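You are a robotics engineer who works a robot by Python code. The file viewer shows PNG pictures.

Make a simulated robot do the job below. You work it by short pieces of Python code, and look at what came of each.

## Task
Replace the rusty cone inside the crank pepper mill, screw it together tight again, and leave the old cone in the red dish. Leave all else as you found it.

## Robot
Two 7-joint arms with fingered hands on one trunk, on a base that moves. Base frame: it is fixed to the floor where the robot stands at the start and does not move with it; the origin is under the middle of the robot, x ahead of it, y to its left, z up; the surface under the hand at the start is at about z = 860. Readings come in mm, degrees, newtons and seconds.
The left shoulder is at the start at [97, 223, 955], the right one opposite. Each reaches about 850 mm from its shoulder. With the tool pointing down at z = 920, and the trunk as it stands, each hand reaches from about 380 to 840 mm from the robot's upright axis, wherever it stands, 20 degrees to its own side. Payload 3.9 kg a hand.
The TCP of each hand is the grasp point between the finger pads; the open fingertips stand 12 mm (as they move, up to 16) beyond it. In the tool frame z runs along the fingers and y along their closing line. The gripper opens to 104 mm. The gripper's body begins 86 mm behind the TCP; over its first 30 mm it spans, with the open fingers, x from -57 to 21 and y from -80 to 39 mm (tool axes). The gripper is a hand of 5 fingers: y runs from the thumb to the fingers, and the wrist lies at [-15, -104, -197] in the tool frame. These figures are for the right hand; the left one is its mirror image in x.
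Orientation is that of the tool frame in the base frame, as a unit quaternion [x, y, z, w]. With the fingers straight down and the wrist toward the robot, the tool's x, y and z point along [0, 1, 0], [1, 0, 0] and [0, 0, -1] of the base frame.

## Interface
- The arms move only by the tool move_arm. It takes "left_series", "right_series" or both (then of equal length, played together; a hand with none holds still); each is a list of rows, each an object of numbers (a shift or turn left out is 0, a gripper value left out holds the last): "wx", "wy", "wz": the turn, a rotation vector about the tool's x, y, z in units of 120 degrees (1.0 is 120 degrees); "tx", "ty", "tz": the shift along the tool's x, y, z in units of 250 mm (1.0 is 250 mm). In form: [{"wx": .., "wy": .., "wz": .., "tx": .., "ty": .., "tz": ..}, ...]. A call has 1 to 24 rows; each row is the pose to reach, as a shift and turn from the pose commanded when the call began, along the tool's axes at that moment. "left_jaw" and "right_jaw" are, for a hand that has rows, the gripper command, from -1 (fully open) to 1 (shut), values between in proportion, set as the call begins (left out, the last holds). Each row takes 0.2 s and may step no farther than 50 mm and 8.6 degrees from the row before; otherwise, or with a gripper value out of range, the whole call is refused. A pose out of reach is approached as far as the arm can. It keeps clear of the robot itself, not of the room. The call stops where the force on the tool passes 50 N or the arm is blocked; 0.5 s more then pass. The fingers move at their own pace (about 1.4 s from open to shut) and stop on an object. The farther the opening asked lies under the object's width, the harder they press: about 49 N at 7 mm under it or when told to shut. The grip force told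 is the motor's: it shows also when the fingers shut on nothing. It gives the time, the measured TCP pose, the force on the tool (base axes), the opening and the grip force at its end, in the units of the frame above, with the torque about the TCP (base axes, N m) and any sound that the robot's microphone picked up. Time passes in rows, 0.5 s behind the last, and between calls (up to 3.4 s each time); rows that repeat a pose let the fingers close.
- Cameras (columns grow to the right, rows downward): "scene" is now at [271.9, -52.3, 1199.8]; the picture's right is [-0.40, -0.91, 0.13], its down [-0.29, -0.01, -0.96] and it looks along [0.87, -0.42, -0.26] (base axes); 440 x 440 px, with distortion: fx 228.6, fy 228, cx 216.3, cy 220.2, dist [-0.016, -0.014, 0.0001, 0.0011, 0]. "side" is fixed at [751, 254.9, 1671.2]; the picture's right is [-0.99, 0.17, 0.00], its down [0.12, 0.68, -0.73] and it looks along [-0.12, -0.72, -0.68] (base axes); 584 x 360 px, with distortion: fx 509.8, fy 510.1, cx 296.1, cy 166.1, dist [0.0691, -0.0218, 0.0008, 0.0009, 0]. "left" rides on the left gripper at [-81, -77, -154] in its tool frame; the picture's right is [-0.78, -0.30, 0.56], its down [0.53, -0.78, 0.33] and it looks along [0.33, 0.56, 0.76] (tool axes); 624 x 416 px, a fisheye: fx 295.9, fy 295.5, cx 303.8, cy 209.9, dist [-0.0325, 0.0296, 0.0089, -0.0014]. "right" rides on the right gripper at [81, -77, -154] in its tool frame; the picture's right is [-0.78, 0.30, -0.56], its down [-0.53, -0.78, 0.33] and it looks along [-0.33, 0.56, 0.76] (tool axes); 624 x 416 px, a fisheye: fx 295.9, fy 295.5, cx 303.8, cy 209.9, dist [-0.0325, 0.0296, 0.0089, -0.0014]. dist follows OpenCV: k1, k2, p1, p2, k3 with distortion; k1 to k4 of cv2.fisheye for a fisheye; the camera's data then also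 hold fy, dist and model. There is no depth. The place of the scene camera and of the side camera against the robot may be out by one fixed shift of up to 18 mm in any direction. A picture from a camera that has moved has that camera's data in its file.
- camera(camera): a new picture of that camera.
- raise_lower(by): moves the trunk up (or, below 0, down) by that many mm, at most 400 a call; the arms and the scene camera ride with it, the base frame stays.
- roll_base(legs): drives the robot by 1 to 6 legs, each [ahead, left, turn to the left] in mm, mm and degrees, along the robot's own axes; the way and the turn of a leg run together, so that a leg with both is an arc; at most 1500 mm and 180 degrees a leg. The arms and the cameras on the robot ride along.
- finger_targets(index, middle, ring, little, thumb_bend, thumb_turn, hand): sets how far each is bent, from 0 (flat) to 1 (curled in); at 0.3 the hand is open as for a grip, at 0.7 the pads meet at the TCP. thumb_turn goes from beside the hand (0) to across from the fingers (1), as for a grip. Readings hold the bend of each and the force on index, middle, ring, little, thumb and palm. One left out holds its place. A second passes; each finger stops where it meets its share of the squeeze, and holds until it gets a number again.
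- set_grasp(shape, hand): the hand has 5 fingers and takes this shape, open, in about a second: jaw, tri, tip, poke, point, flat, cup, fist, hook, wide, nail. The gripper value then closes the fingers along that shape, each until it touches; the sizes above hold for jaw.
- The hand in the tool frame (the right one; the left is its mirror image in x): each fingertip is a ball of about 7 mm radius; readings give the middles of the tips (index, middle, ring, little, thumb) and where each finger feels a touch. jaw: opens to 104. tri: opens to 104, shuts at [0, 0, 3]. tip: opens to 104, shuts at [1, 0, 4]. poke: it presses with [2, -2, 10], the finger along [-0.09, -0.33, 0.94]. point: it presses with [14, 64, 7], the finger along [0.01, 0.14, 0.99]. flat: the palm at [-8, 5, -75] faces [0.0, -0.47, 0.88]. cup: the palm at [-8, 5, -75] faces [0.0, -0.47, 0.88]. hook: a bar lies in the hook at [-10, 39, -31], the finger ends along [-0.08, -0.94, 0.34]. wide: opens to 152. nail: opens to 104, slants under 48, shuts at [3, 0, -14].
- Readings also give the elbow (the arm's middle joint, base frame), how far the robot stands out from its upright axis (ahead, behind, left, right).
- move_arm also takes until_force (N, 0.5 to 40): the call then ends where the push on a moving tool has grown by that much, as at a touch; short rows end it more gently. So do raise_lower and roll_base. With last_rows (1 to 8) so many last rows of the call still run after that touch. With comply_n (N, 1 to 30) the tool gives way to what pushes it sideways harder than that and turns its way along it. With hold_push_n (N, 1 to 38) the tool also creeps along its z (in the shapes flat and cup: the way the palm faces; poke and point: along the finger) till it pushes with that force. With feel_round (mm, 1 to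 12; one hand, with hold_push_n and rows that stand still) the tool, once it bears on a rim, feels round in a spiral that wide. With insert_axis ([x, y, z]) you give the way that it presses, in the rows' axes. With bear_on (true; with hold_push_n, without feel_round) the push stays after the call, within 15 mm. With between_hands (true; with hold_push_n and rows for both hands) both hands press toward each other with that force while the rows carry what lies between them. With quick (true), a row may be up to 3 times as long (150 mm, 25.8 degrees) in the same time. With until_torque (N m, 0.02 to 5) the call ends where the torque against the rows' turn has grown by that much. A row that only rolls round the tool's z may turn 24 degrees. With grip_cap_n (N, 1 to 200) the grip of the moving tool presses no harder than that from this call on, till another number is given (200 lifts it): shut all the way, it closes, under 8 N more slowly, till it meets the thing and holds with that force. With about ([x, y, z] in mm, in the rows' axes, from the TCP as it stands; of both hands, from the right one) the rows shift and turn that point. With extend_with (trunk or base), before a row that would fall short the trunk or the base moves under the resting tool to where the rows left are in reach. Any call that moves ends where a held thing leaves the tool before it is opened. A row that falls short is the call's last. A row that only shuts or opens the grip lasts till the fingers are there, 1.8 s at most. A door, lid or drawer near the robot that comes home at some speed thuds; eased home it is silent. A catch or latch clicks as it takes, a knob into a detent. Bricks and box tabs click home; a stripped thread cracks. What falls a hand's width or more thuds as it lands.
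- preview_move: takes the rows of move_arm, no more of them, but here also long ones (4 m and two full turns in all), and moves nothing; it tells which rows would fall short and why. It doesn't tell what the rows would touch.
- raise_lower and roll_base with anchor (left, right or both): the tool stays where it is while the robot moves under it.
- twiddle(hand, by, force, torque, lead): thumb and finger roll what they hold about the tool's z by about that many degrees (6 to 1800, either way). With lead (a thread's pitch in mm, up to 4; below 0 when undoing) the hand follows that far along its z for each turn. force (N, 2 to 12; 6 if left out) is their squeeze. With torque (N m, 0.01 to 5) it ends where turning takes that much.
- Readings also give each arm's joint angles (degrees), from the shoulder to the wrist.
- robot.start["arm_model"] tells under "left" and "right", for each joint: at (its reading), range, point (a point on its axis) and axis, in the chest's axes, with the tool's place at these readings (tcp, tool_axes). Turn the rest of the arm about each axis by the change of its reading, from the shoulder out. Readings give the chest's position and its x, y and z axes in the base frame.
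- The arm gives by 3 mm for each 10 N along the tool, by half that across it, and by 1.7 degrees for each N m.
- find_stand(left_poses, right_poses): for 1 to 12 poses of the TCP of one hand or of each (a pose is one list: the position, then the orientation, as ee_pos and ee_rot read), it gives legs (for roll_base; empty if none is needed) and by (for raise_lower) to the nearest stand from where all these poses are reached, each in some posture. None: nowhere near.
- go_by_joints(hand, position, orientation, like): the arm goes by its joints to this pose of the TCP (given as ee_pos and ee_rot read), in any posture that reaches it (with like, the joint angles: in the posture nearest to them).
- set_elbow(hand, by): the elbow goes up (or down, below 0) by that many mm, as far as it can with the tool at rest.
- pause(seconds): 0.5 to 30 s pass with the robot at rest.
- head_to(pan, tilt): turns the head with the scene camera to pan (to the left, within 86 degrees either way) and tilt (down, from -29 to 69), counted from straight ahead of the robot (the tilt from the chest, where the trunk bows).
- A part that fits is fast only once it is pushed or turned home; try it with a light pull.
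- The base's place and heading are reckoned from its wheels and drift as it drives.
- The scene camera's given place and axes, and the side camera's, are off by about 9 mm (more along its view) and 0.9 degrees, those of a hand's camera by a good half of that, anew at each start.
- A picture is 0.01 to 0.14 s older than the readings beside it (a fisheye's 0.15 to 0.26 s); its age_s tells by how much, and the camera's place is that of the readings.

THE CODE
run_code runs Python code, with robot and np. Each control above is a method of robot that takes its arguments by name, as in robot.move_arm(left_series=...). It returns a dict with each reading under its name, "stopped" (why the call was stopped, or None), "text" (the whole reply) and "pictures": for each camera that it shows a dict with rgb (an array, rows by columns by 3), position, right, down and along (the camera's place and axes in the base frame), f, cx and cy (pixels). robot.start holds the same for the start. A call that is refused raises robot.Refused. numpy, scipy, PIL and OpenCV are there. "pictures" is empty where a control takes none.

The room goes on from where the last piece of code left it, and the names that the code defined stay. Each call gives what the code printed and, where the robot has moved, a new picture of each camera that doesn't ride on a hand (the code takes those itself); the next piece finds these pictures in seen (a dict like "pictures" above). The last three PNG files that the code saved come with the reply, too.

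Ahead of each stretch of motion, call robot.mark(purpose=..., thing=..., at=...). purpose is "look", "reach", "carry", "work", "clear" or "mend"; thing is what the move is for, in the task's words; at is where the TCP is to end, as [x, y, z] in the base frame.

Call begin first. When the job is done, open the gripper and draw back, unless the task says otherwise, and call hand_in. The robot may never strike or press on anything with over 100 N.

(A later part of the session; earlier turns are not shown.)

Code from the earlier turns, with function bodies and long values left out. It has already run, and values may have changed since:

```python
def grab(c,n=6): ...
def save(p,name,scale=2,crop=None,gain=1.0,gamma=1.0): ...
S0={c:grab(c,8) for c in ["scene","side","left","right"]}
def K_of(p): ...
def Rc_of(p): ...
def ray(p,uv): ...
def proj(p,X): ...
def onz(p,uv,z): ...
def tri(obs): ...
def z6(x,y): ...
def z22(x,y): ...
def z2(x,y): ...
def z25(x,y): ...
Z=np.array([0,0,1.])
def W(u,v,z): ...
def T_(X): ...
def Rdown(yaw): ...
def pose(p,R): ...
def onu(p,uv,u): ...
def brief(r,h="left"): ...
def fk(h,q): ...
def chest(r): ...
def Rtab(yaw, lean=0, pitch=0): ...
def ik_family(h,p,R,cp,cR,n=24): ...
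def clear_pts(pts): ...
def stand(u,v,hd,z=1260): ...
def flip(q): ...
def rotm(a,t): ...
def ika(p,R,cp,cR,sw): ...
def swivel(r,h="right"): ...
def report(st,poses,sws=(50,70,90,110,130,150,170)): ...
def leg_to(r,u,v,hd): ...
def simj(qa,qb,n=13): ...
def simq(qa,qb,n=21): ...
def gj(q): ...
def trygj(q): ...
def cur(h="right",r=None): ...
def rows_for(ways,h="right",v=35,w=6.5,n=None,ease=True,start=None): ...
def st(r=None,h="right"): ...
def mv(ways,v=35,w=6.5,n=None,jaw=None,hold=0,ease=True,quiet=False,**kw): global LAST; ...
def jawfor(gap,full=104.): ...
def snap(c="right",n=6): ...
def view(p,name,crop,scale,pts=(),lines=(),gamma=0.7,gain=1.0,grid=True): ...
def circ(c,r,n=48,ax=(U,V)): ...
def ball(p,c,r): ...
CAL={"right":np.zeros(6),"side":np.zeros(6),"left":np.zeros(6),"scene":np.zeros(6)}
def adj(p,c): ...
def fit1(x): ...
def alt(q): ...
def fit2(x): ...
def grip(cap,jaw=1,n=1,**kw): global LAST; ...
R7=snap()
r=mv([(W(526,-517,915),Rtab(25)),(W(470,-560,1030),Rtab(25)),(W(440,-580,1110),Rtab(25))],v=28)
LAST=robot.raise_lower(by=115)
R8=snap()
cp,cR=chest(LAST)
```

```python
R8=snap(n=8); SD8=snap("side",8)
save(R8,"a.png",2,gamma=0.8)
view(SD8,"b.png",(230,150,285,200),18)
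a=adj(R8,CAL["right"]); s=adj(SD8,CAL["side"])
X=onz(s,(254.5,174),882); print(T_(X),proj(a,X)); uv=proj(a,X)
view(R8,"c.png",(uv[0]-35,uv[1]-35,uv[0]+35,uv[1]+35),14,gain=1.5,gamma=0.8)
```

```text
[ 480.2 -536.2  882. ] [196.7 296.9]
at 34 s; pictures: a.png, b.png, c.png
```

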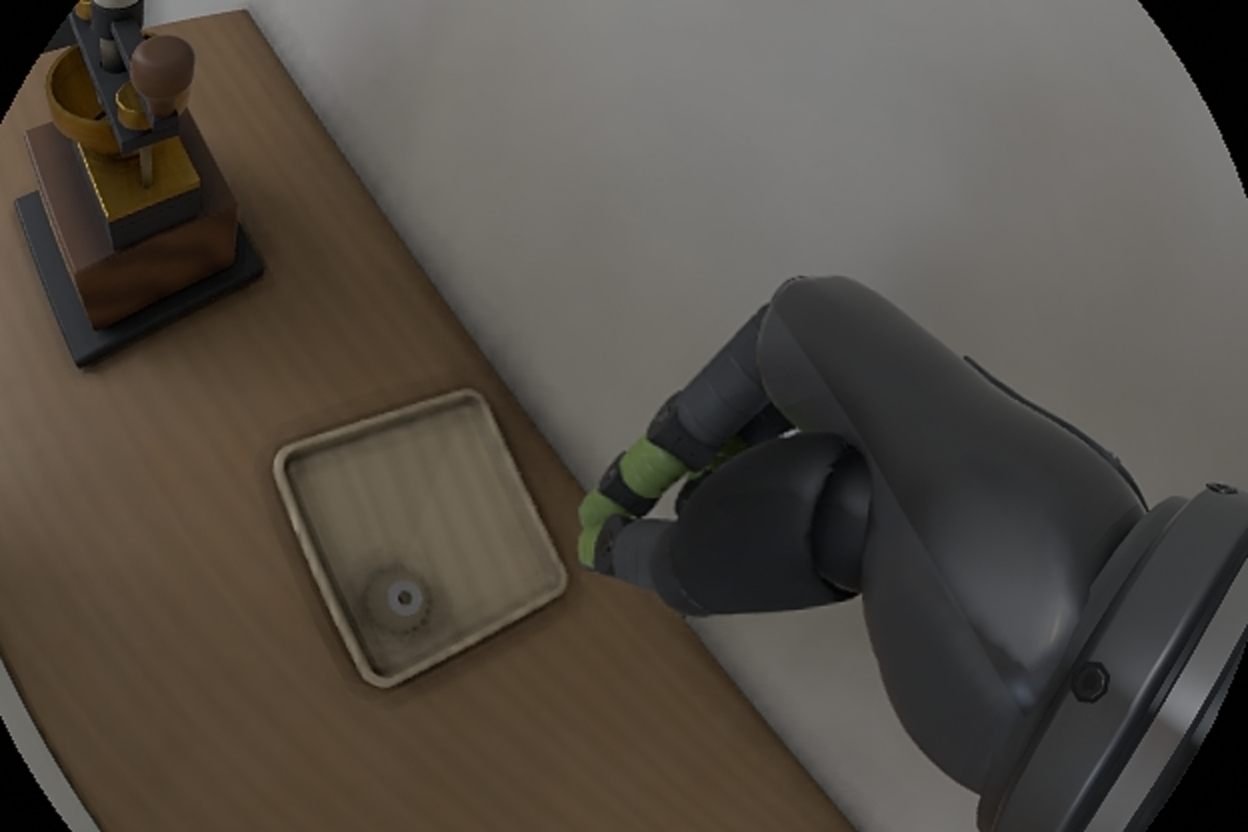

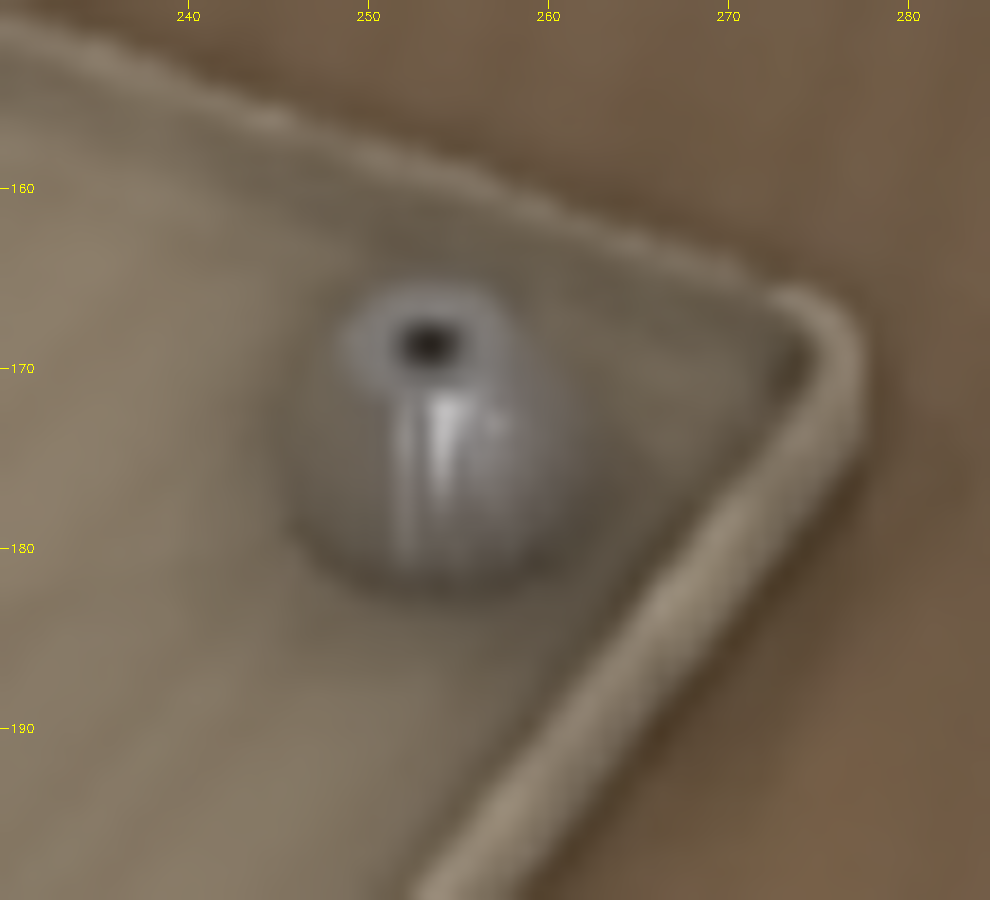

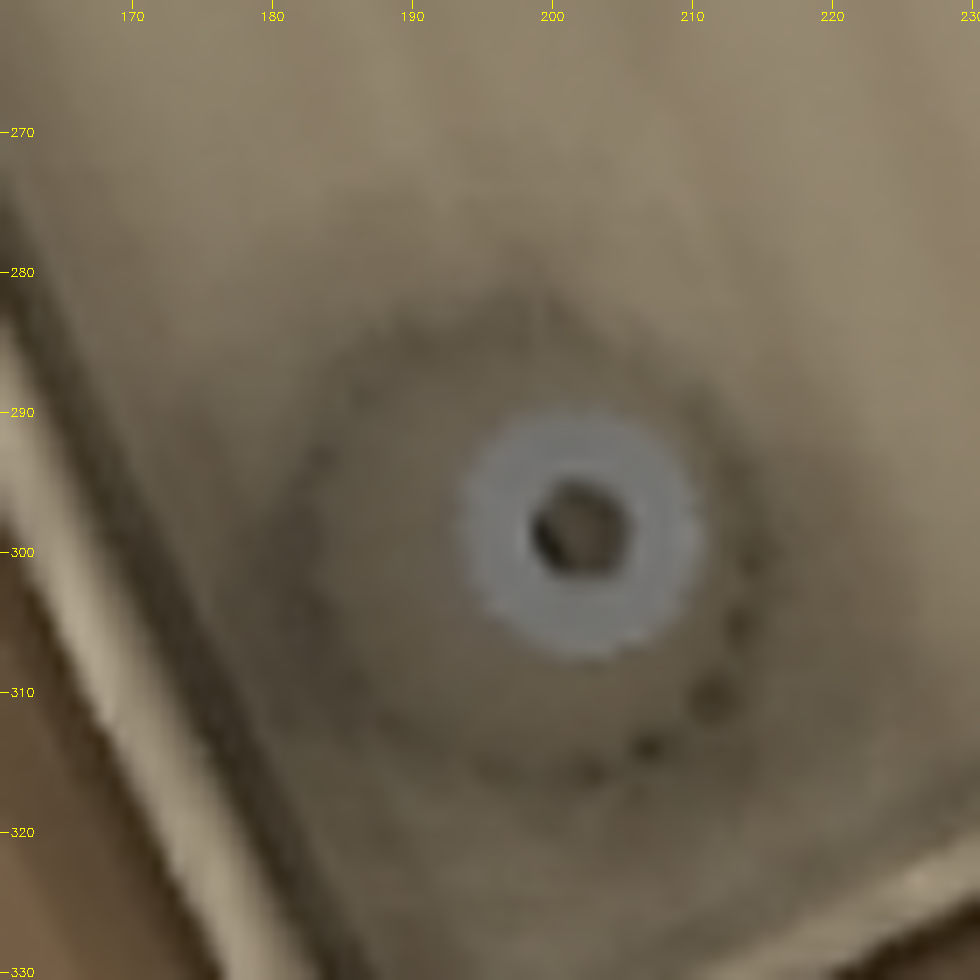

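```python
X,e=tri([(a,(202,298.4)),(s,(253.3,168.6))]); print(T_(X),e); Cn2=onz(a,(202,298.4),893.5); print(T_(Cn2))
print("tray inner corners",T_(onz(a,[z2(287,462),z2(470,402),z2(556,577),z2(384,676)],880)))
cp,cR=chest(LAST)
for yaw in (30,45):
  for z_ in (950,877):
    print(yaw,z_,[np.round(alt(flip(ika(Cn2+Z*(z_-893.5),Rtab(yaw),cp,cR,sw)[0]))[[0,1,4,5]]) for sw in (15,30,45,60)])
  print(robot.preview_move(right_series=rows_for([(Cn2+Z*40,Rtab(yaw)),(Cn2-Z*20,Rtab(yaw))],v=25))["text"].split("\n")[0])
```

```text
[ 482.6 -540.5  893.6] [array([ 0.6, -0.6]), array([0.4, 0.1])]
[ 481.7 -540.6  893.5]
tray inner corners [[ 473.2 -431.8  880. ]
 [ 607.8 -463.4  880. ]
 [ 579.8 -598.2  880. ]
 [ 442.3 -571.   880. ]]
30 950 [array([-58., 137., 131.,  -3.]), array([-57., 128.,  93., -12.]), array([-61., 119.,  82., -22.]), array([-71., 111.,  75., -31.])]
30 877 [array([-72., 135.,  29.,  -2.]), array([-74., 126.,  74., -10.]), array([-80., 119.,  72., -18.]), array([-94., 113.,  67., -26.])]
right hand would fall short: row 9, 10 (row 9: joint 1 at its end (1 is at the shoulder); short by 21.0 mm and 0.0 degrees; another posture of the arm reaches the last pose; with extend_with the robot looks for a place from which the rows are in reach)
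45 950 [array([ -59.,  134., -145.,  -12.]), array([-58., 126., 157., -11.]), array([-62., 118., 118., -17.]), array([-72., 110.,  99., -26.])]
45 877 [array([ -74.,  132., -128.,  -11.]), array([-76., 125., 168.,  -7.]), array([-83., 118., 117., -13.]), array([-96., 112.,  97., -21.])]
right hand would fall short: row 8, 9, 10 (row 8: joint 1, 5 at its end (1 is at the shoulder); short by 8.0 mm and 0.0 degrees; another posture of the arm reaches the last pose; with extend_with the robot looks for a place from which the rows are in reach)
at 34 s; pictures: scene, side
```

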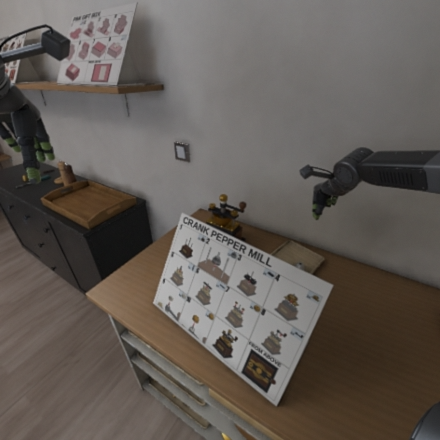

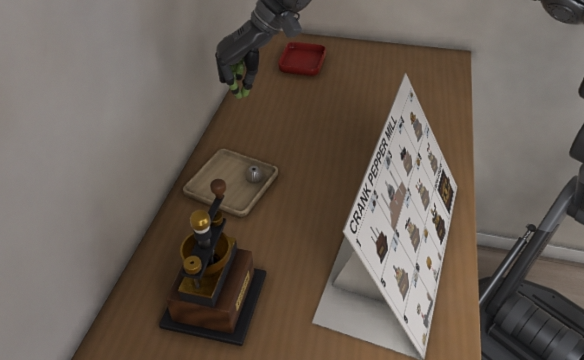

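```python
Cn2=W(482.2,-540.5,893.5); Rg=Rtab(36)
robot.mark(purpose="mend",thing="new cone",at=list(Cn2-Z*16))
LAST=robot.raise_lower(by=-115); st()
r=mv([(Cn2+Z*38,Rg),(Cn2+Z*2+Rg[:,1]*1.0,Rg)],v=16,w=4,jaw=jawfor(47),grip_cap_n=12)
R9=snap(); SD9=snap("side")
def cone_view(Rp,Sp,C,crop=(240,190,380,350)):
    a=adj(Rp,CAL["right"]); s=adj(Sp,CAL["side"]); t=Rp["tcp"]+Rp["tips"]@Rp["R"].T
    prof=[(0,10.3),(0,4.2),(-18,18.5),(-27,18.5)]
    view(a,"a.png",crop,7,lines=[proj(a,circ(C+Z*h,r_)) for h,r_ in prof]+[ball(a,t[0],6),ball(a,t[4],7.5)],gamma=0.8,gain=1.6)
    uv=proj(s,C)
    view(s,"b.png",(uv[0]-40,uv[1]-40,uv[0]+40,uv[1]+30),12,lines=[proj(s,circ(C+Z*h,r_)) for h,r_ in prof]+[ball(s,t[0],6),ball(s,t[4],7.5)])
cone_view(R9,SD9,Cn2)
```

```text
t 35.5 stop: None | tcp [ 496.9 -542.5  980.6] F [ 0.8  0.  -0.6] M [0.02, 0.02, 0.01] gap 0.2 grip 12.0 ff [0.0, 0.1, 0.0, 0.0, 0.0, 0.0]
   q [-31.0, 113.2, 19.3, 81.2, 87.4, -45.8, 42.8] sw 67 board 167 elbow [ 221.9 -834.3 1244.2] chestz 1144.7
t 37.4 stop: None | tcp [ 483.5 -539.2  894. ] F [-0.6 -0.3 -0.2] M [-0.01, 0.01, 0.03] gap 46.7 grip 0.1 ff [0.0, 0.0, 0.1, 0.1, 0.1, 0.0]
   q [-42.3, 110.6, 19.7, 82.1, 87.0, -31.7, 35.2] sw 62 board 156 elbow [ 230.6 -834.2 1209.7] chestz 1144.6
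   >> right joints allow a turn about the tool's z of: [100.0, 0.0]
at 37 s; pictures: scene, side, a.png, b.png
```

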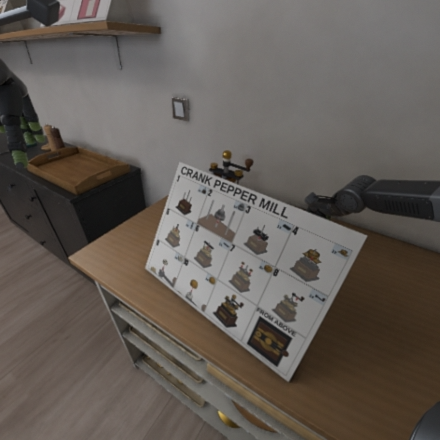

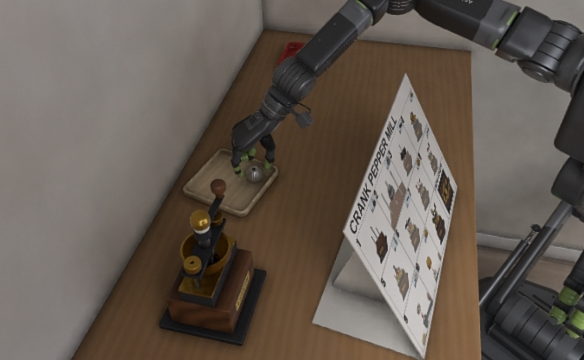

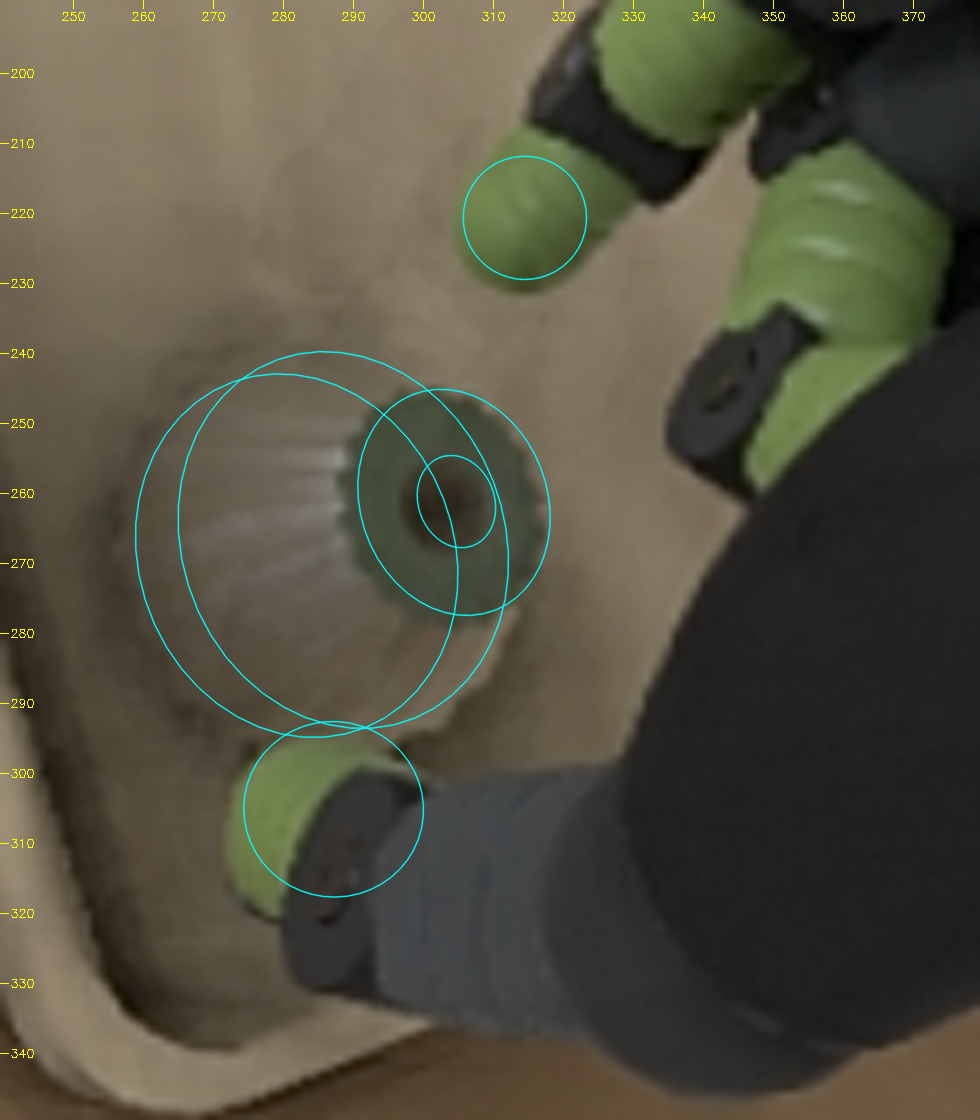

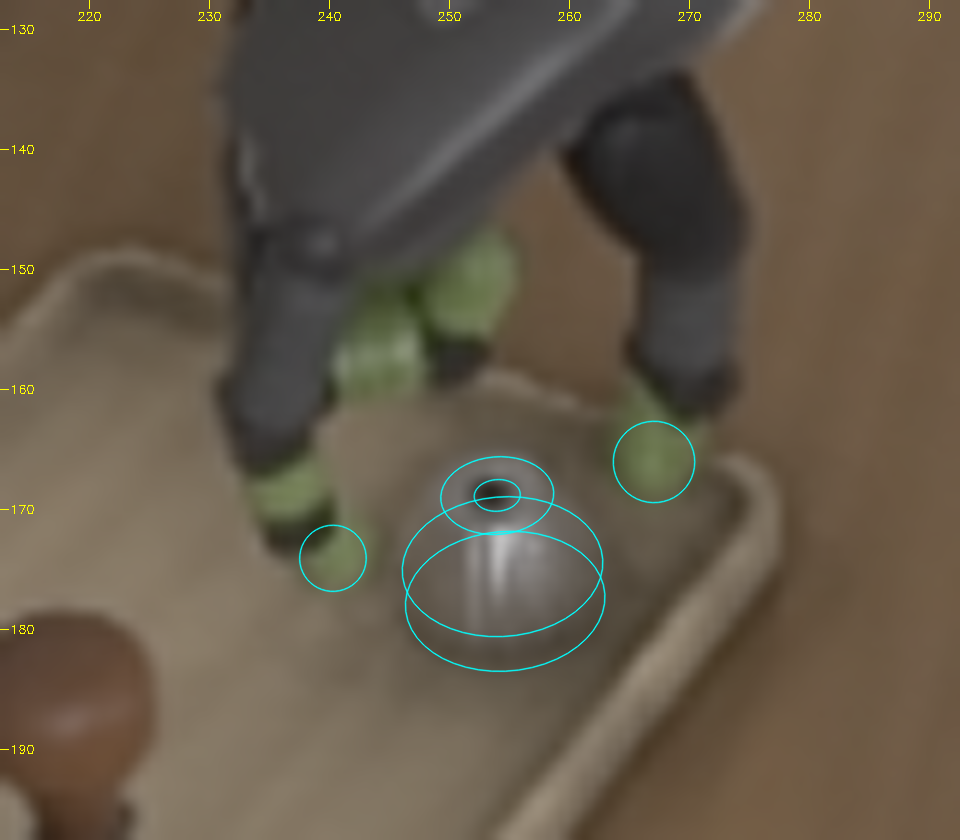

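```python
r=mv([(W(482.3,-539.6,880.5),Rg)],n=3,ease=False)
LAST=robot.move_arm(right_series=[dict(tz=0.)]*5,hold_push_n=3); st()
```

```text
t 38.3 stop: None | tcp [ 482.9 -540.6  881. ] F [ 0.4 -0.6 -0.5] M [-0.01, -0.01, 0.01] gap 46.7 grip 0.1 ff [0.1, 0.1, 0.0, 0.0, 0.1, 0.1]
   q [-44.3, 110.9, 19.5, 82.0, 85.8, -29.6, 36.9] sw 60 board 155 elbow [ 232.2 -826.7 1210.9] chestz 1144.6
   >> right joints allow a turn about the tool's z of: [100.0, 0.0]
t 39.8 stop: None | tcp [ 481.5 -540.2  877.9] F [-0.2 -0.6  5. ] M [-0.04, 0.11, 0.07] gap 46.9 grip 0.0 ff [1.1, 0.0, 0.0, 0.1, 2.7, 0.0]
   q [-45.0, 111.2, 19.6, 81.8, 85.9, -29.1, 37.1] sw 59 board 154 elbow [ 232.8 -827.9 1210.6] chestz 1144.6
   >> right_touch: [[3.1, 32.4, 13.2], -, -, -, [2.6, -34.7, 12.4]]
   >> right joints allow a turn about the tool's z of: [100.0, 0.0]
at 40 s; pictures: scene, side
```

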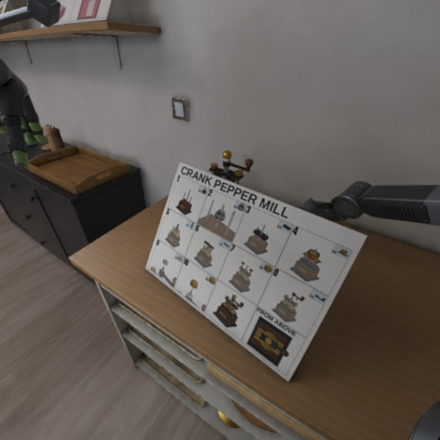

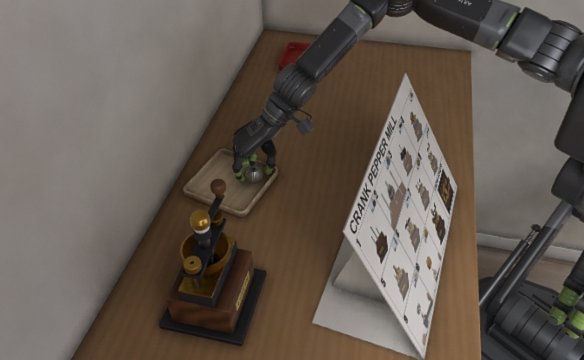

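```python
grip(8,hold_push_n=3)
Ra=snap()
p,R=cur(); r=mv([(p+Z*9,None)],n=2,ease=False,hold=2)
Rb=snap()
print(LAST["right_fingertips"][0],LAST["right_fingertips"][4])
view(Ra,"a.png",(255,210,355,320),9,gamma=0.8,gain=1.6); view(Rb,"b.png",(255,210,355,320),9,gamma=0.8,gain=1.6)
```

```text
t 40.5 stop: None | tcp [ 481.2 -540.1  878.2] F [-0.4  0.4  3.8] M [-0.03, 0.04, -0.01] gap 37.2 grip 0.1 ff [1.8, 0.1, 0.0, 0.0, 3.0, 0.1]
   q [-44.9, 111.1, 19.6, 81.9, 85.9, -29.1, 37.2] sw 60 board 154 elbow [ 232.8 -827.9 1210.6] chestz 1144.6
   >> right_touch: [[1.4, 24.6, 8.4], -, -, -, [3.5, -31.2, 12.0]]
   >> right joints allow a turn about the tool's z of: [100.0, 0.0]
   tips [0.0, 25.5, 4.6] [-0.3, -28.3, 3.2]
t 41.8 stop: None | tcp [ 482.7 -541.9  885.8] F [-0.5  0.2  2.6] M [-0.03, -0.02, 0.01] gap 32.7 grip 8.2 ff [5.2, 0.0, 0.0, 0.0, 4.9, 0.1]
   q [-43.2, 110.6, 19.5, 82.3, 86.0, -30.5, 36.4] sw 61 board 155 elbow [ 231.  -829.9 1212.8] chestz 1144.6
   >> right_touch: [[1.2, 16.5, 5.5], -, -, -, [-0.7, -15.9, 5.3]]
   >> right joints allow a turn about the tool's z of: [100.0, 0.0]
[1.2, 21.2, 2.8] [0.5, -19.5, 1.8]
at 42 s; pictures: scene, side, a.png, b.png
```

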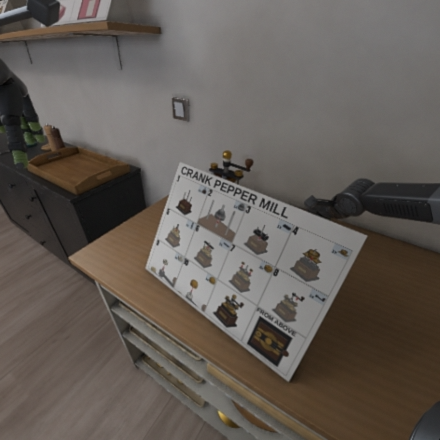

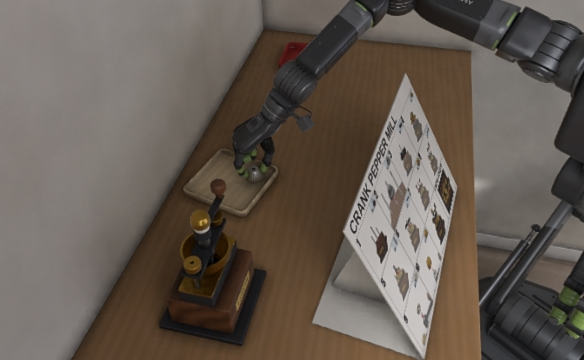

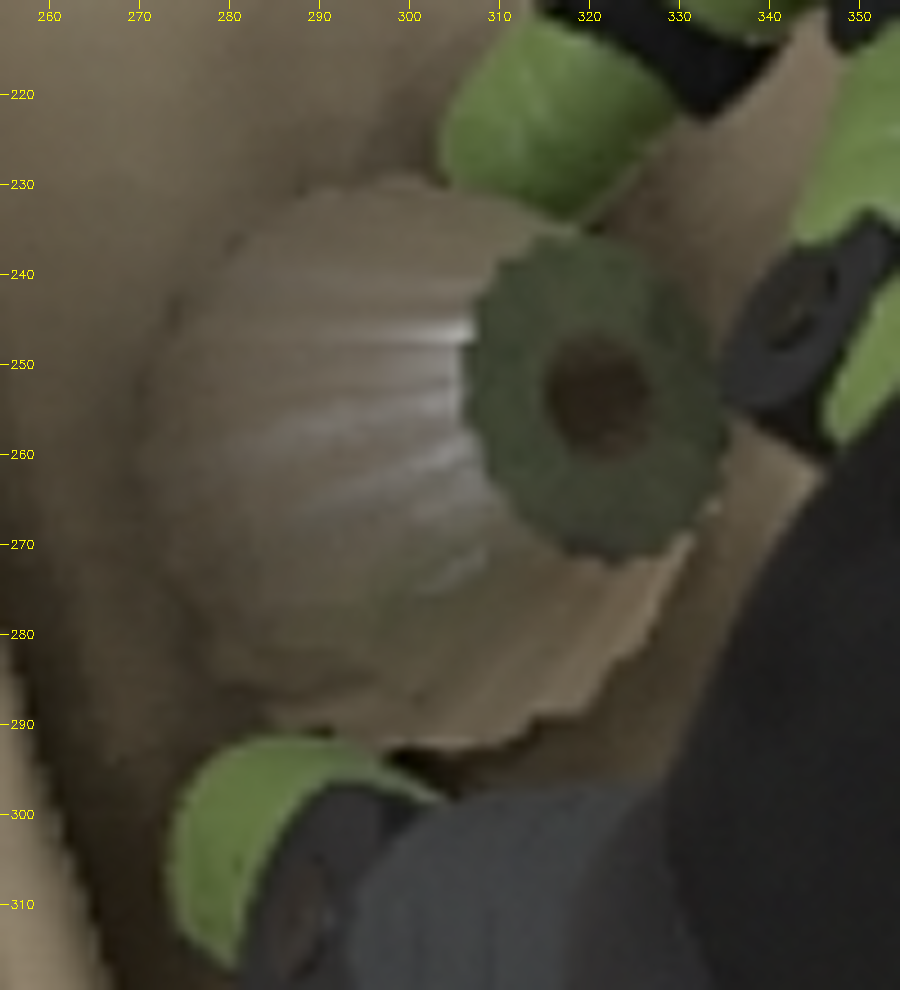

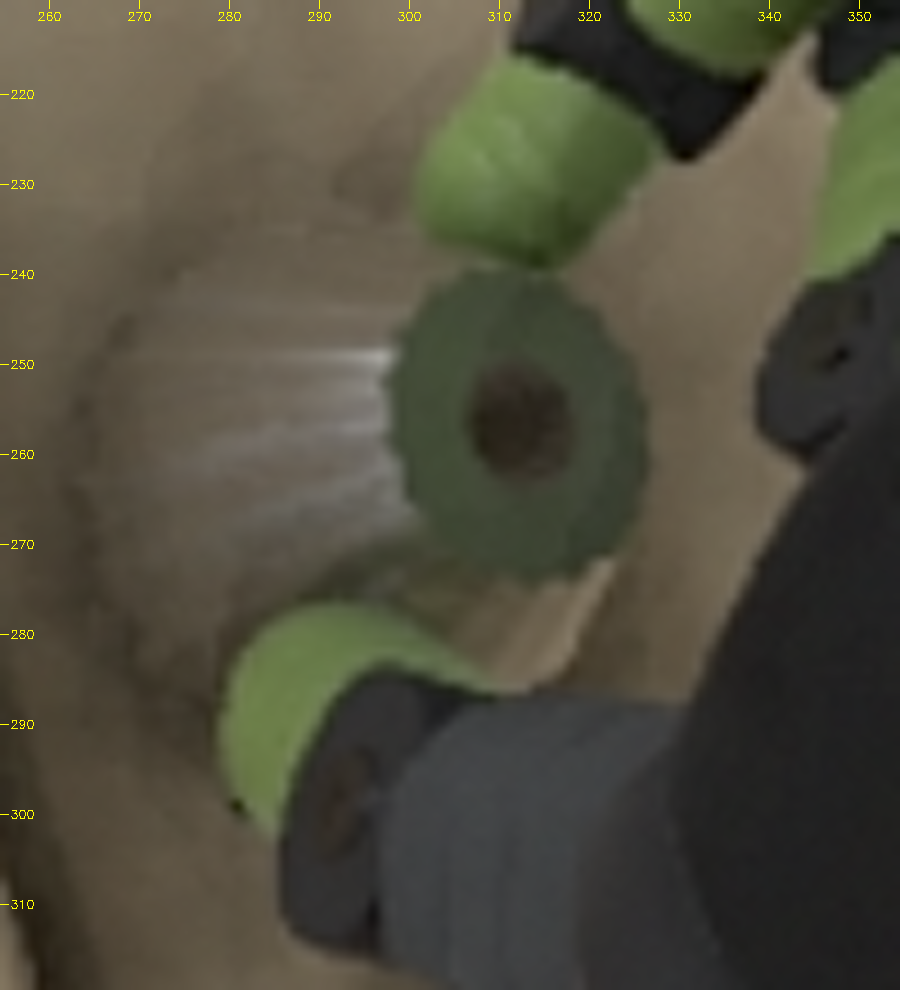

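```python
a=adj(Ra,CAL["right"])
C=onz(a,(320.8,253.5),893.5); print(T_(C))
def rad_at(p,C,uv,h): 
    X=onz(p,uv,C[2]+h); return np.linalg.norm((X-C)[...,:2],axis=-1)
print("top",rad_at(a,C,[(306,251),(335.3,256),(323,271.5),(317,235.5)],0))
for h in (-16,-18,-20,-22,-24,-26,-28):
    print(h,"upper edge",rad_at(a,C,[(288,230.5),(298,228.8),(298,292.5),(308,292.5),(314,290),(319,288)],h),"lower",rad_at(a,C,[(270,252),(274,241),(281,235.5),(271,267)],h))
view(a,"a.png",(255,210,355,320),9,lines=[proj(a,circ(C+Z*h,r_)) for h,r_ in [(0,10.3),(-19,19.5),(-28,19.5)]],gamma=1.0,gain=2.4)
view(S0["scene"],"b.png",(268,240,300,272),28)
view(S0["scene"],"c.png",(300,230,324,252),36)
```

```text
[ 483.4 -538.7  893.5]
top [10.5 11.1 10.8 11. ]
-16 upper edge [21.  19.9 22.4 21.3 20.3 20.5] lower [25.  24.  21.7 25.4]
-18 upper edge [21.  20.4 21.8 21.1 20.5 21. ] lower [24.  23.2 21.2 24.3]
-20 upper edge [21.  21.  21.3 21.1 20.8 21.6] lower [23.1 22.5 20.9 23.2]
-22 upper edge [21.2 21.7 20.8 21.1 21.2 22.3] lower [22.1 21.9 20.6 22. ]
-24 upper edge [21.4 22.5 20.5 21.3 21.7 23.1] lower [21.1 21.3 20.4 20.9]
-26 upper edge [21.8 23.4 20.2 21.5 22.3 23.9] lower [20.2 20.7 20.2 19.7]
-28 upper edge [22.2 24.3 20.  21.8 22.9 24.8] lower [19.3 20.3 20.2 18.6]
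at 42 s; pictures: a.png, b.png, c.png
```

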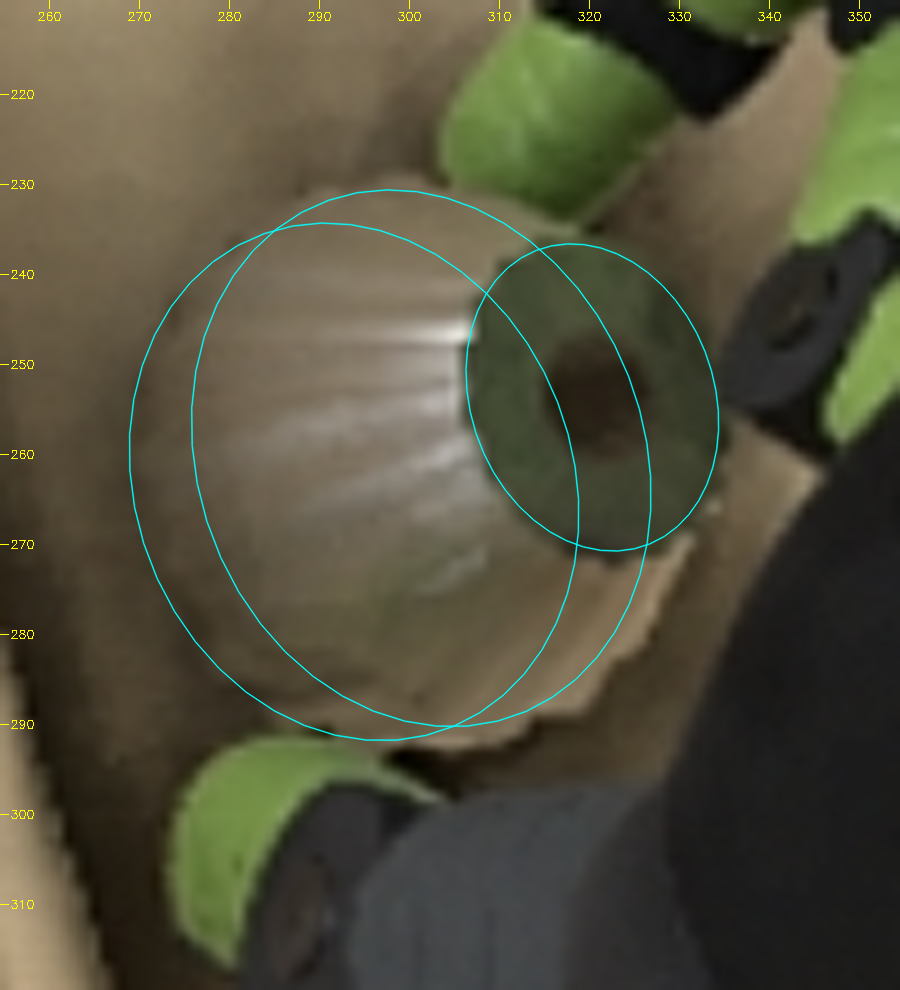

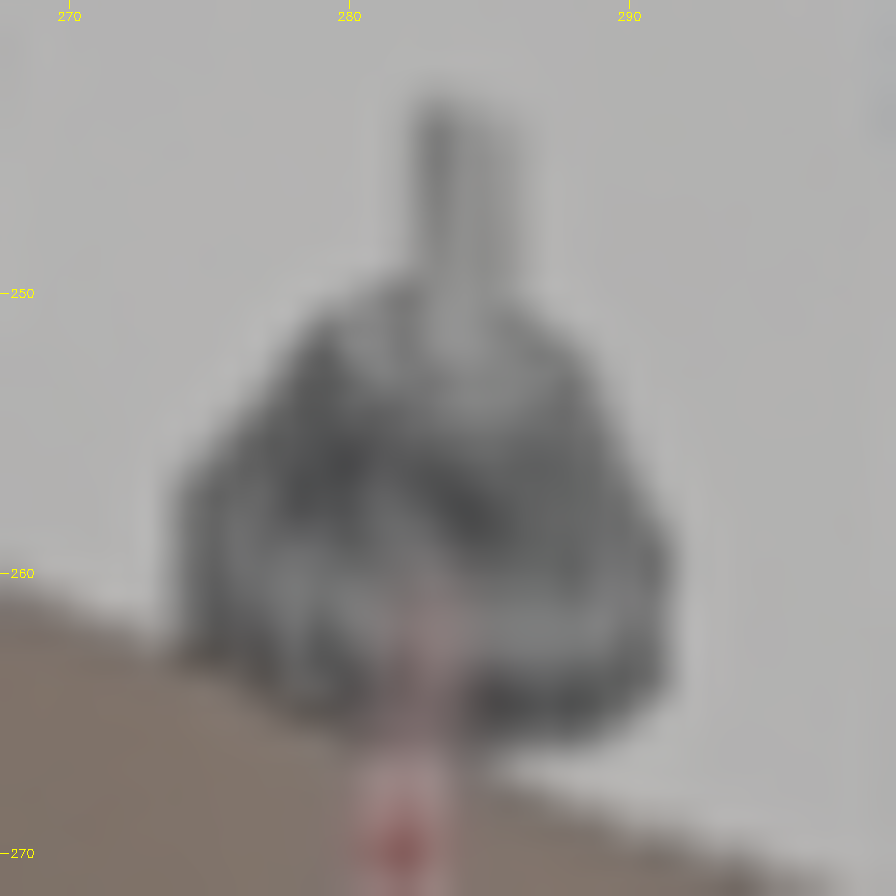

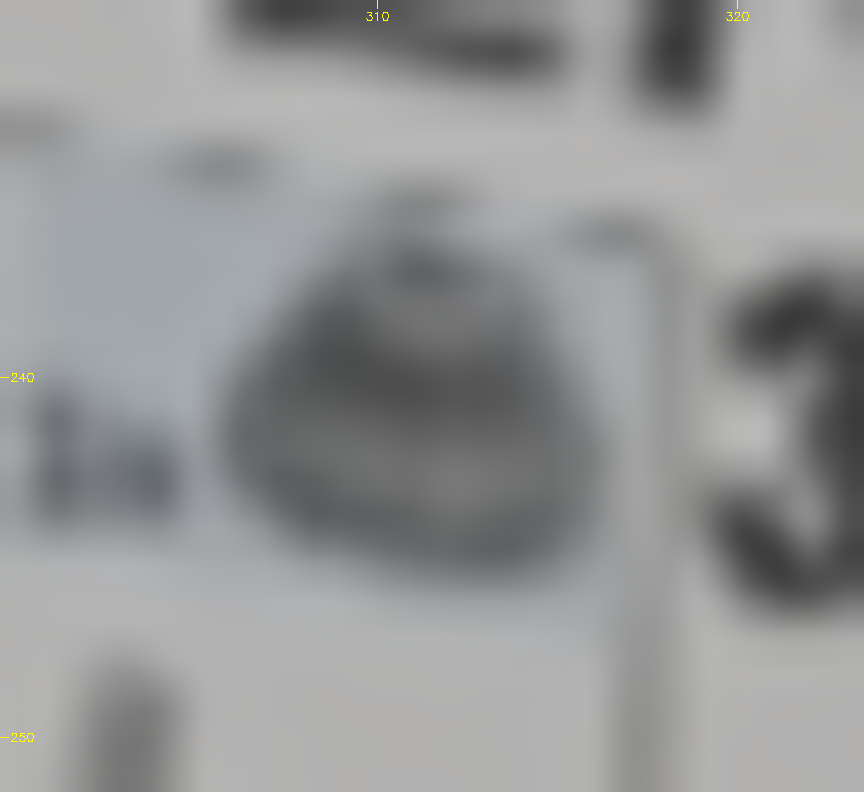

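```python
p,R=cur(); r=mv([(p+Z*6,None)],n=2,ease=False,hold=3)
print(LAST["right_fingertips"][0],LAST["right_fingertips"][4])
Rc_=snap()
view(Rc_,"a.png",(255,210,355,320),8,gamma=0.8,gain=1.6)
print(robot.camera(camera="right")["text"][:200])
```

```text
t 43.2 stop: None | tcp [ 480.7 -540.5  893.2] F [ 0.8 -0.1  3. ] M [-0.03, 0.0, 0.02] gap 24.2 grip 7.9 ff [5.4, 0.0, 0.0, 0.1, 5.8, 0.0]
   q [-41.8, 110.3, 19.3, 82.8, 86.0, -31.7, 36.1] sw 62 board 155 elbow [ 231.5 -833.2 1213.7] chestz 1144.6
   >> right_touch: [[0.1, 14.1, 5.3], -, -, -, [1.5, -11.4, 5.2]]
   >> right joints allow a turn about the tool's z of: [100.0, 0.0]
[-0.3, 18.2, 2.9] [-0.1, -15.8, 2.5]
taken
at 43 s; pictures: scene, side, a.png
```

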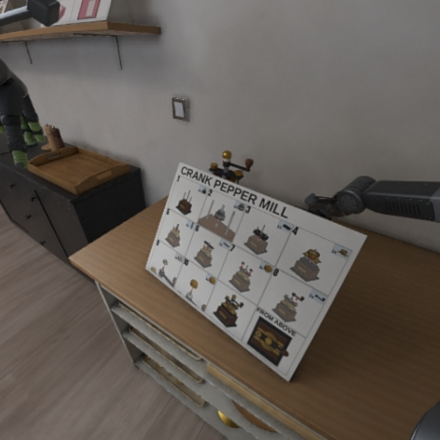

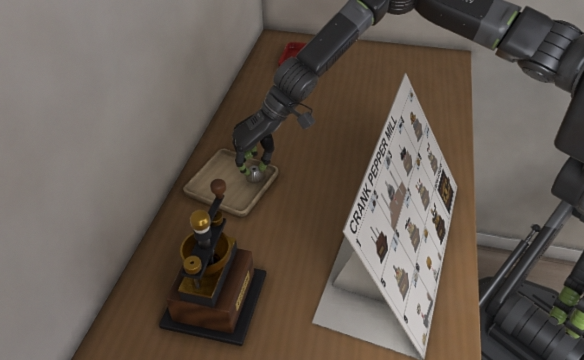

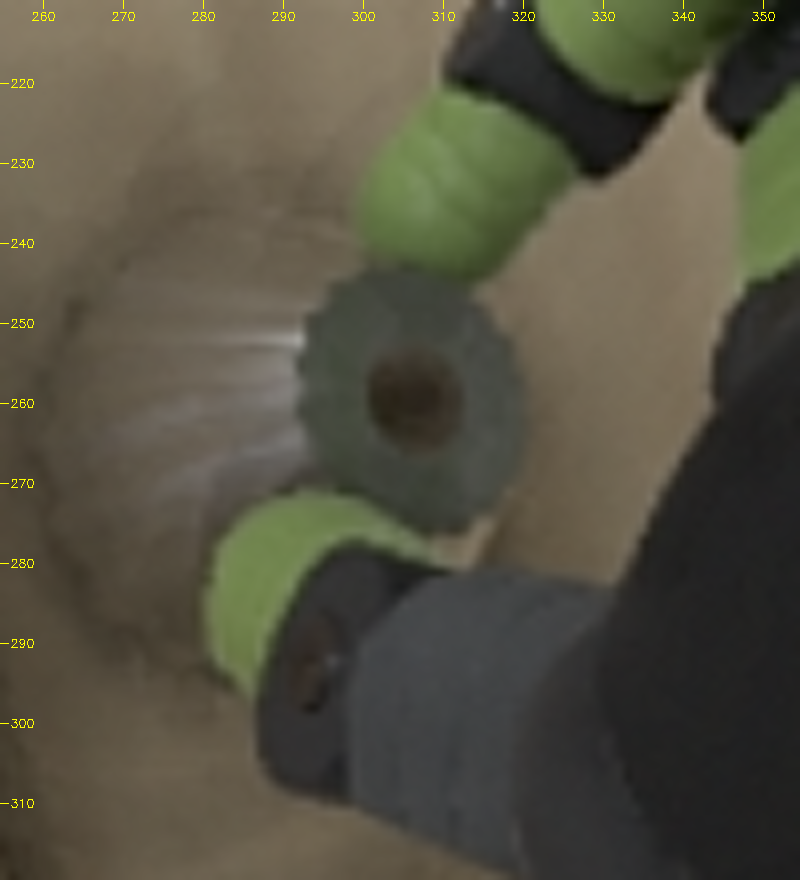

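```python
robot.mark(purpose="mend",thing="new cone",at=list(W(482,-540,915)))
r=mv([(W(482,-540,912),Rg)],n=3,jaw=jawfor(47))
LAST=robot.set_grasp(shape="nail",hand="right"); print(LAST["right_fingertips"],LAST["right_bend"],LAST["right_finger_gap"])
grip(None,jawfor(47)); print(LAST["right_fingertips"],LAST["right_bend"])
Rd=snap(); SDd=snap("side")
save(Rd,"c.png",2)
cone_view(Rd,SDd,W(482.5,-540,893.5))
```

```text
t 44.3 stop: None | tcp [ 482.2 -539.   911.2] F [-0.7  0.8 -0.3] M [-0.01, 0.0, 0.01] gap 41.7 grip 0.1 ff [0.1, 0.0, 0.1, 0.0, 0.0, 0.0]
   q [-39.3, 110.3, 19.8, 82.6, 87.7, -34.4, 33.9] sw 64 board 157 elbow [ 230.2 -832.5 1217.4] chestz 1144.6
   >> right joints allow a turn about the tool's z of: [110.0, -60.0]
[[-0.3, 58.5, 1.8], [-8.5, -4.7, -47.4], [-25.4, -6.9, -56.5], [-37.0, -8.7, -61.9], [-0.6, -59.0, 1.6]] [0.31, 0.93, 0.95, 0.96, 0.34, 0.98] 91.7
t 46.5 stop: None | tcp [ 482.4 -539.3  911. ] F [-0.   0.3 -0.6] M [0.01, 0.01, -0.01] gap 49.7 grip 8.4 ff [0.0, 0.0, 0.1, 0.0, 0.0, 0.0]
   q [-39.3, 110.3, 19.7, 82.6, 87.7, -34.4, 33.9] sw 64 board 157 elbow [ 230.2 -832.5 1217.4] chestz 1144.6
   >> right joints allow a turn about the tool's z of: [110.0, -60.0]
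   tips [0.9, 29.7, -12.6] [-0.3, -31.0, -12.3]
[[0.9, 29.7, -12.6], [-8.5, -4.7, -47.4], [-25.4, -6.9, -56.5], [-36.5, -7.6, -62.5], [-0.3, -31.0, -12.3]] [0.61, 0.93, 0.95, 0.97, 0.38, 1.0]
at 46 s; pictures: scene, side, c.png, a.png, b.png
```

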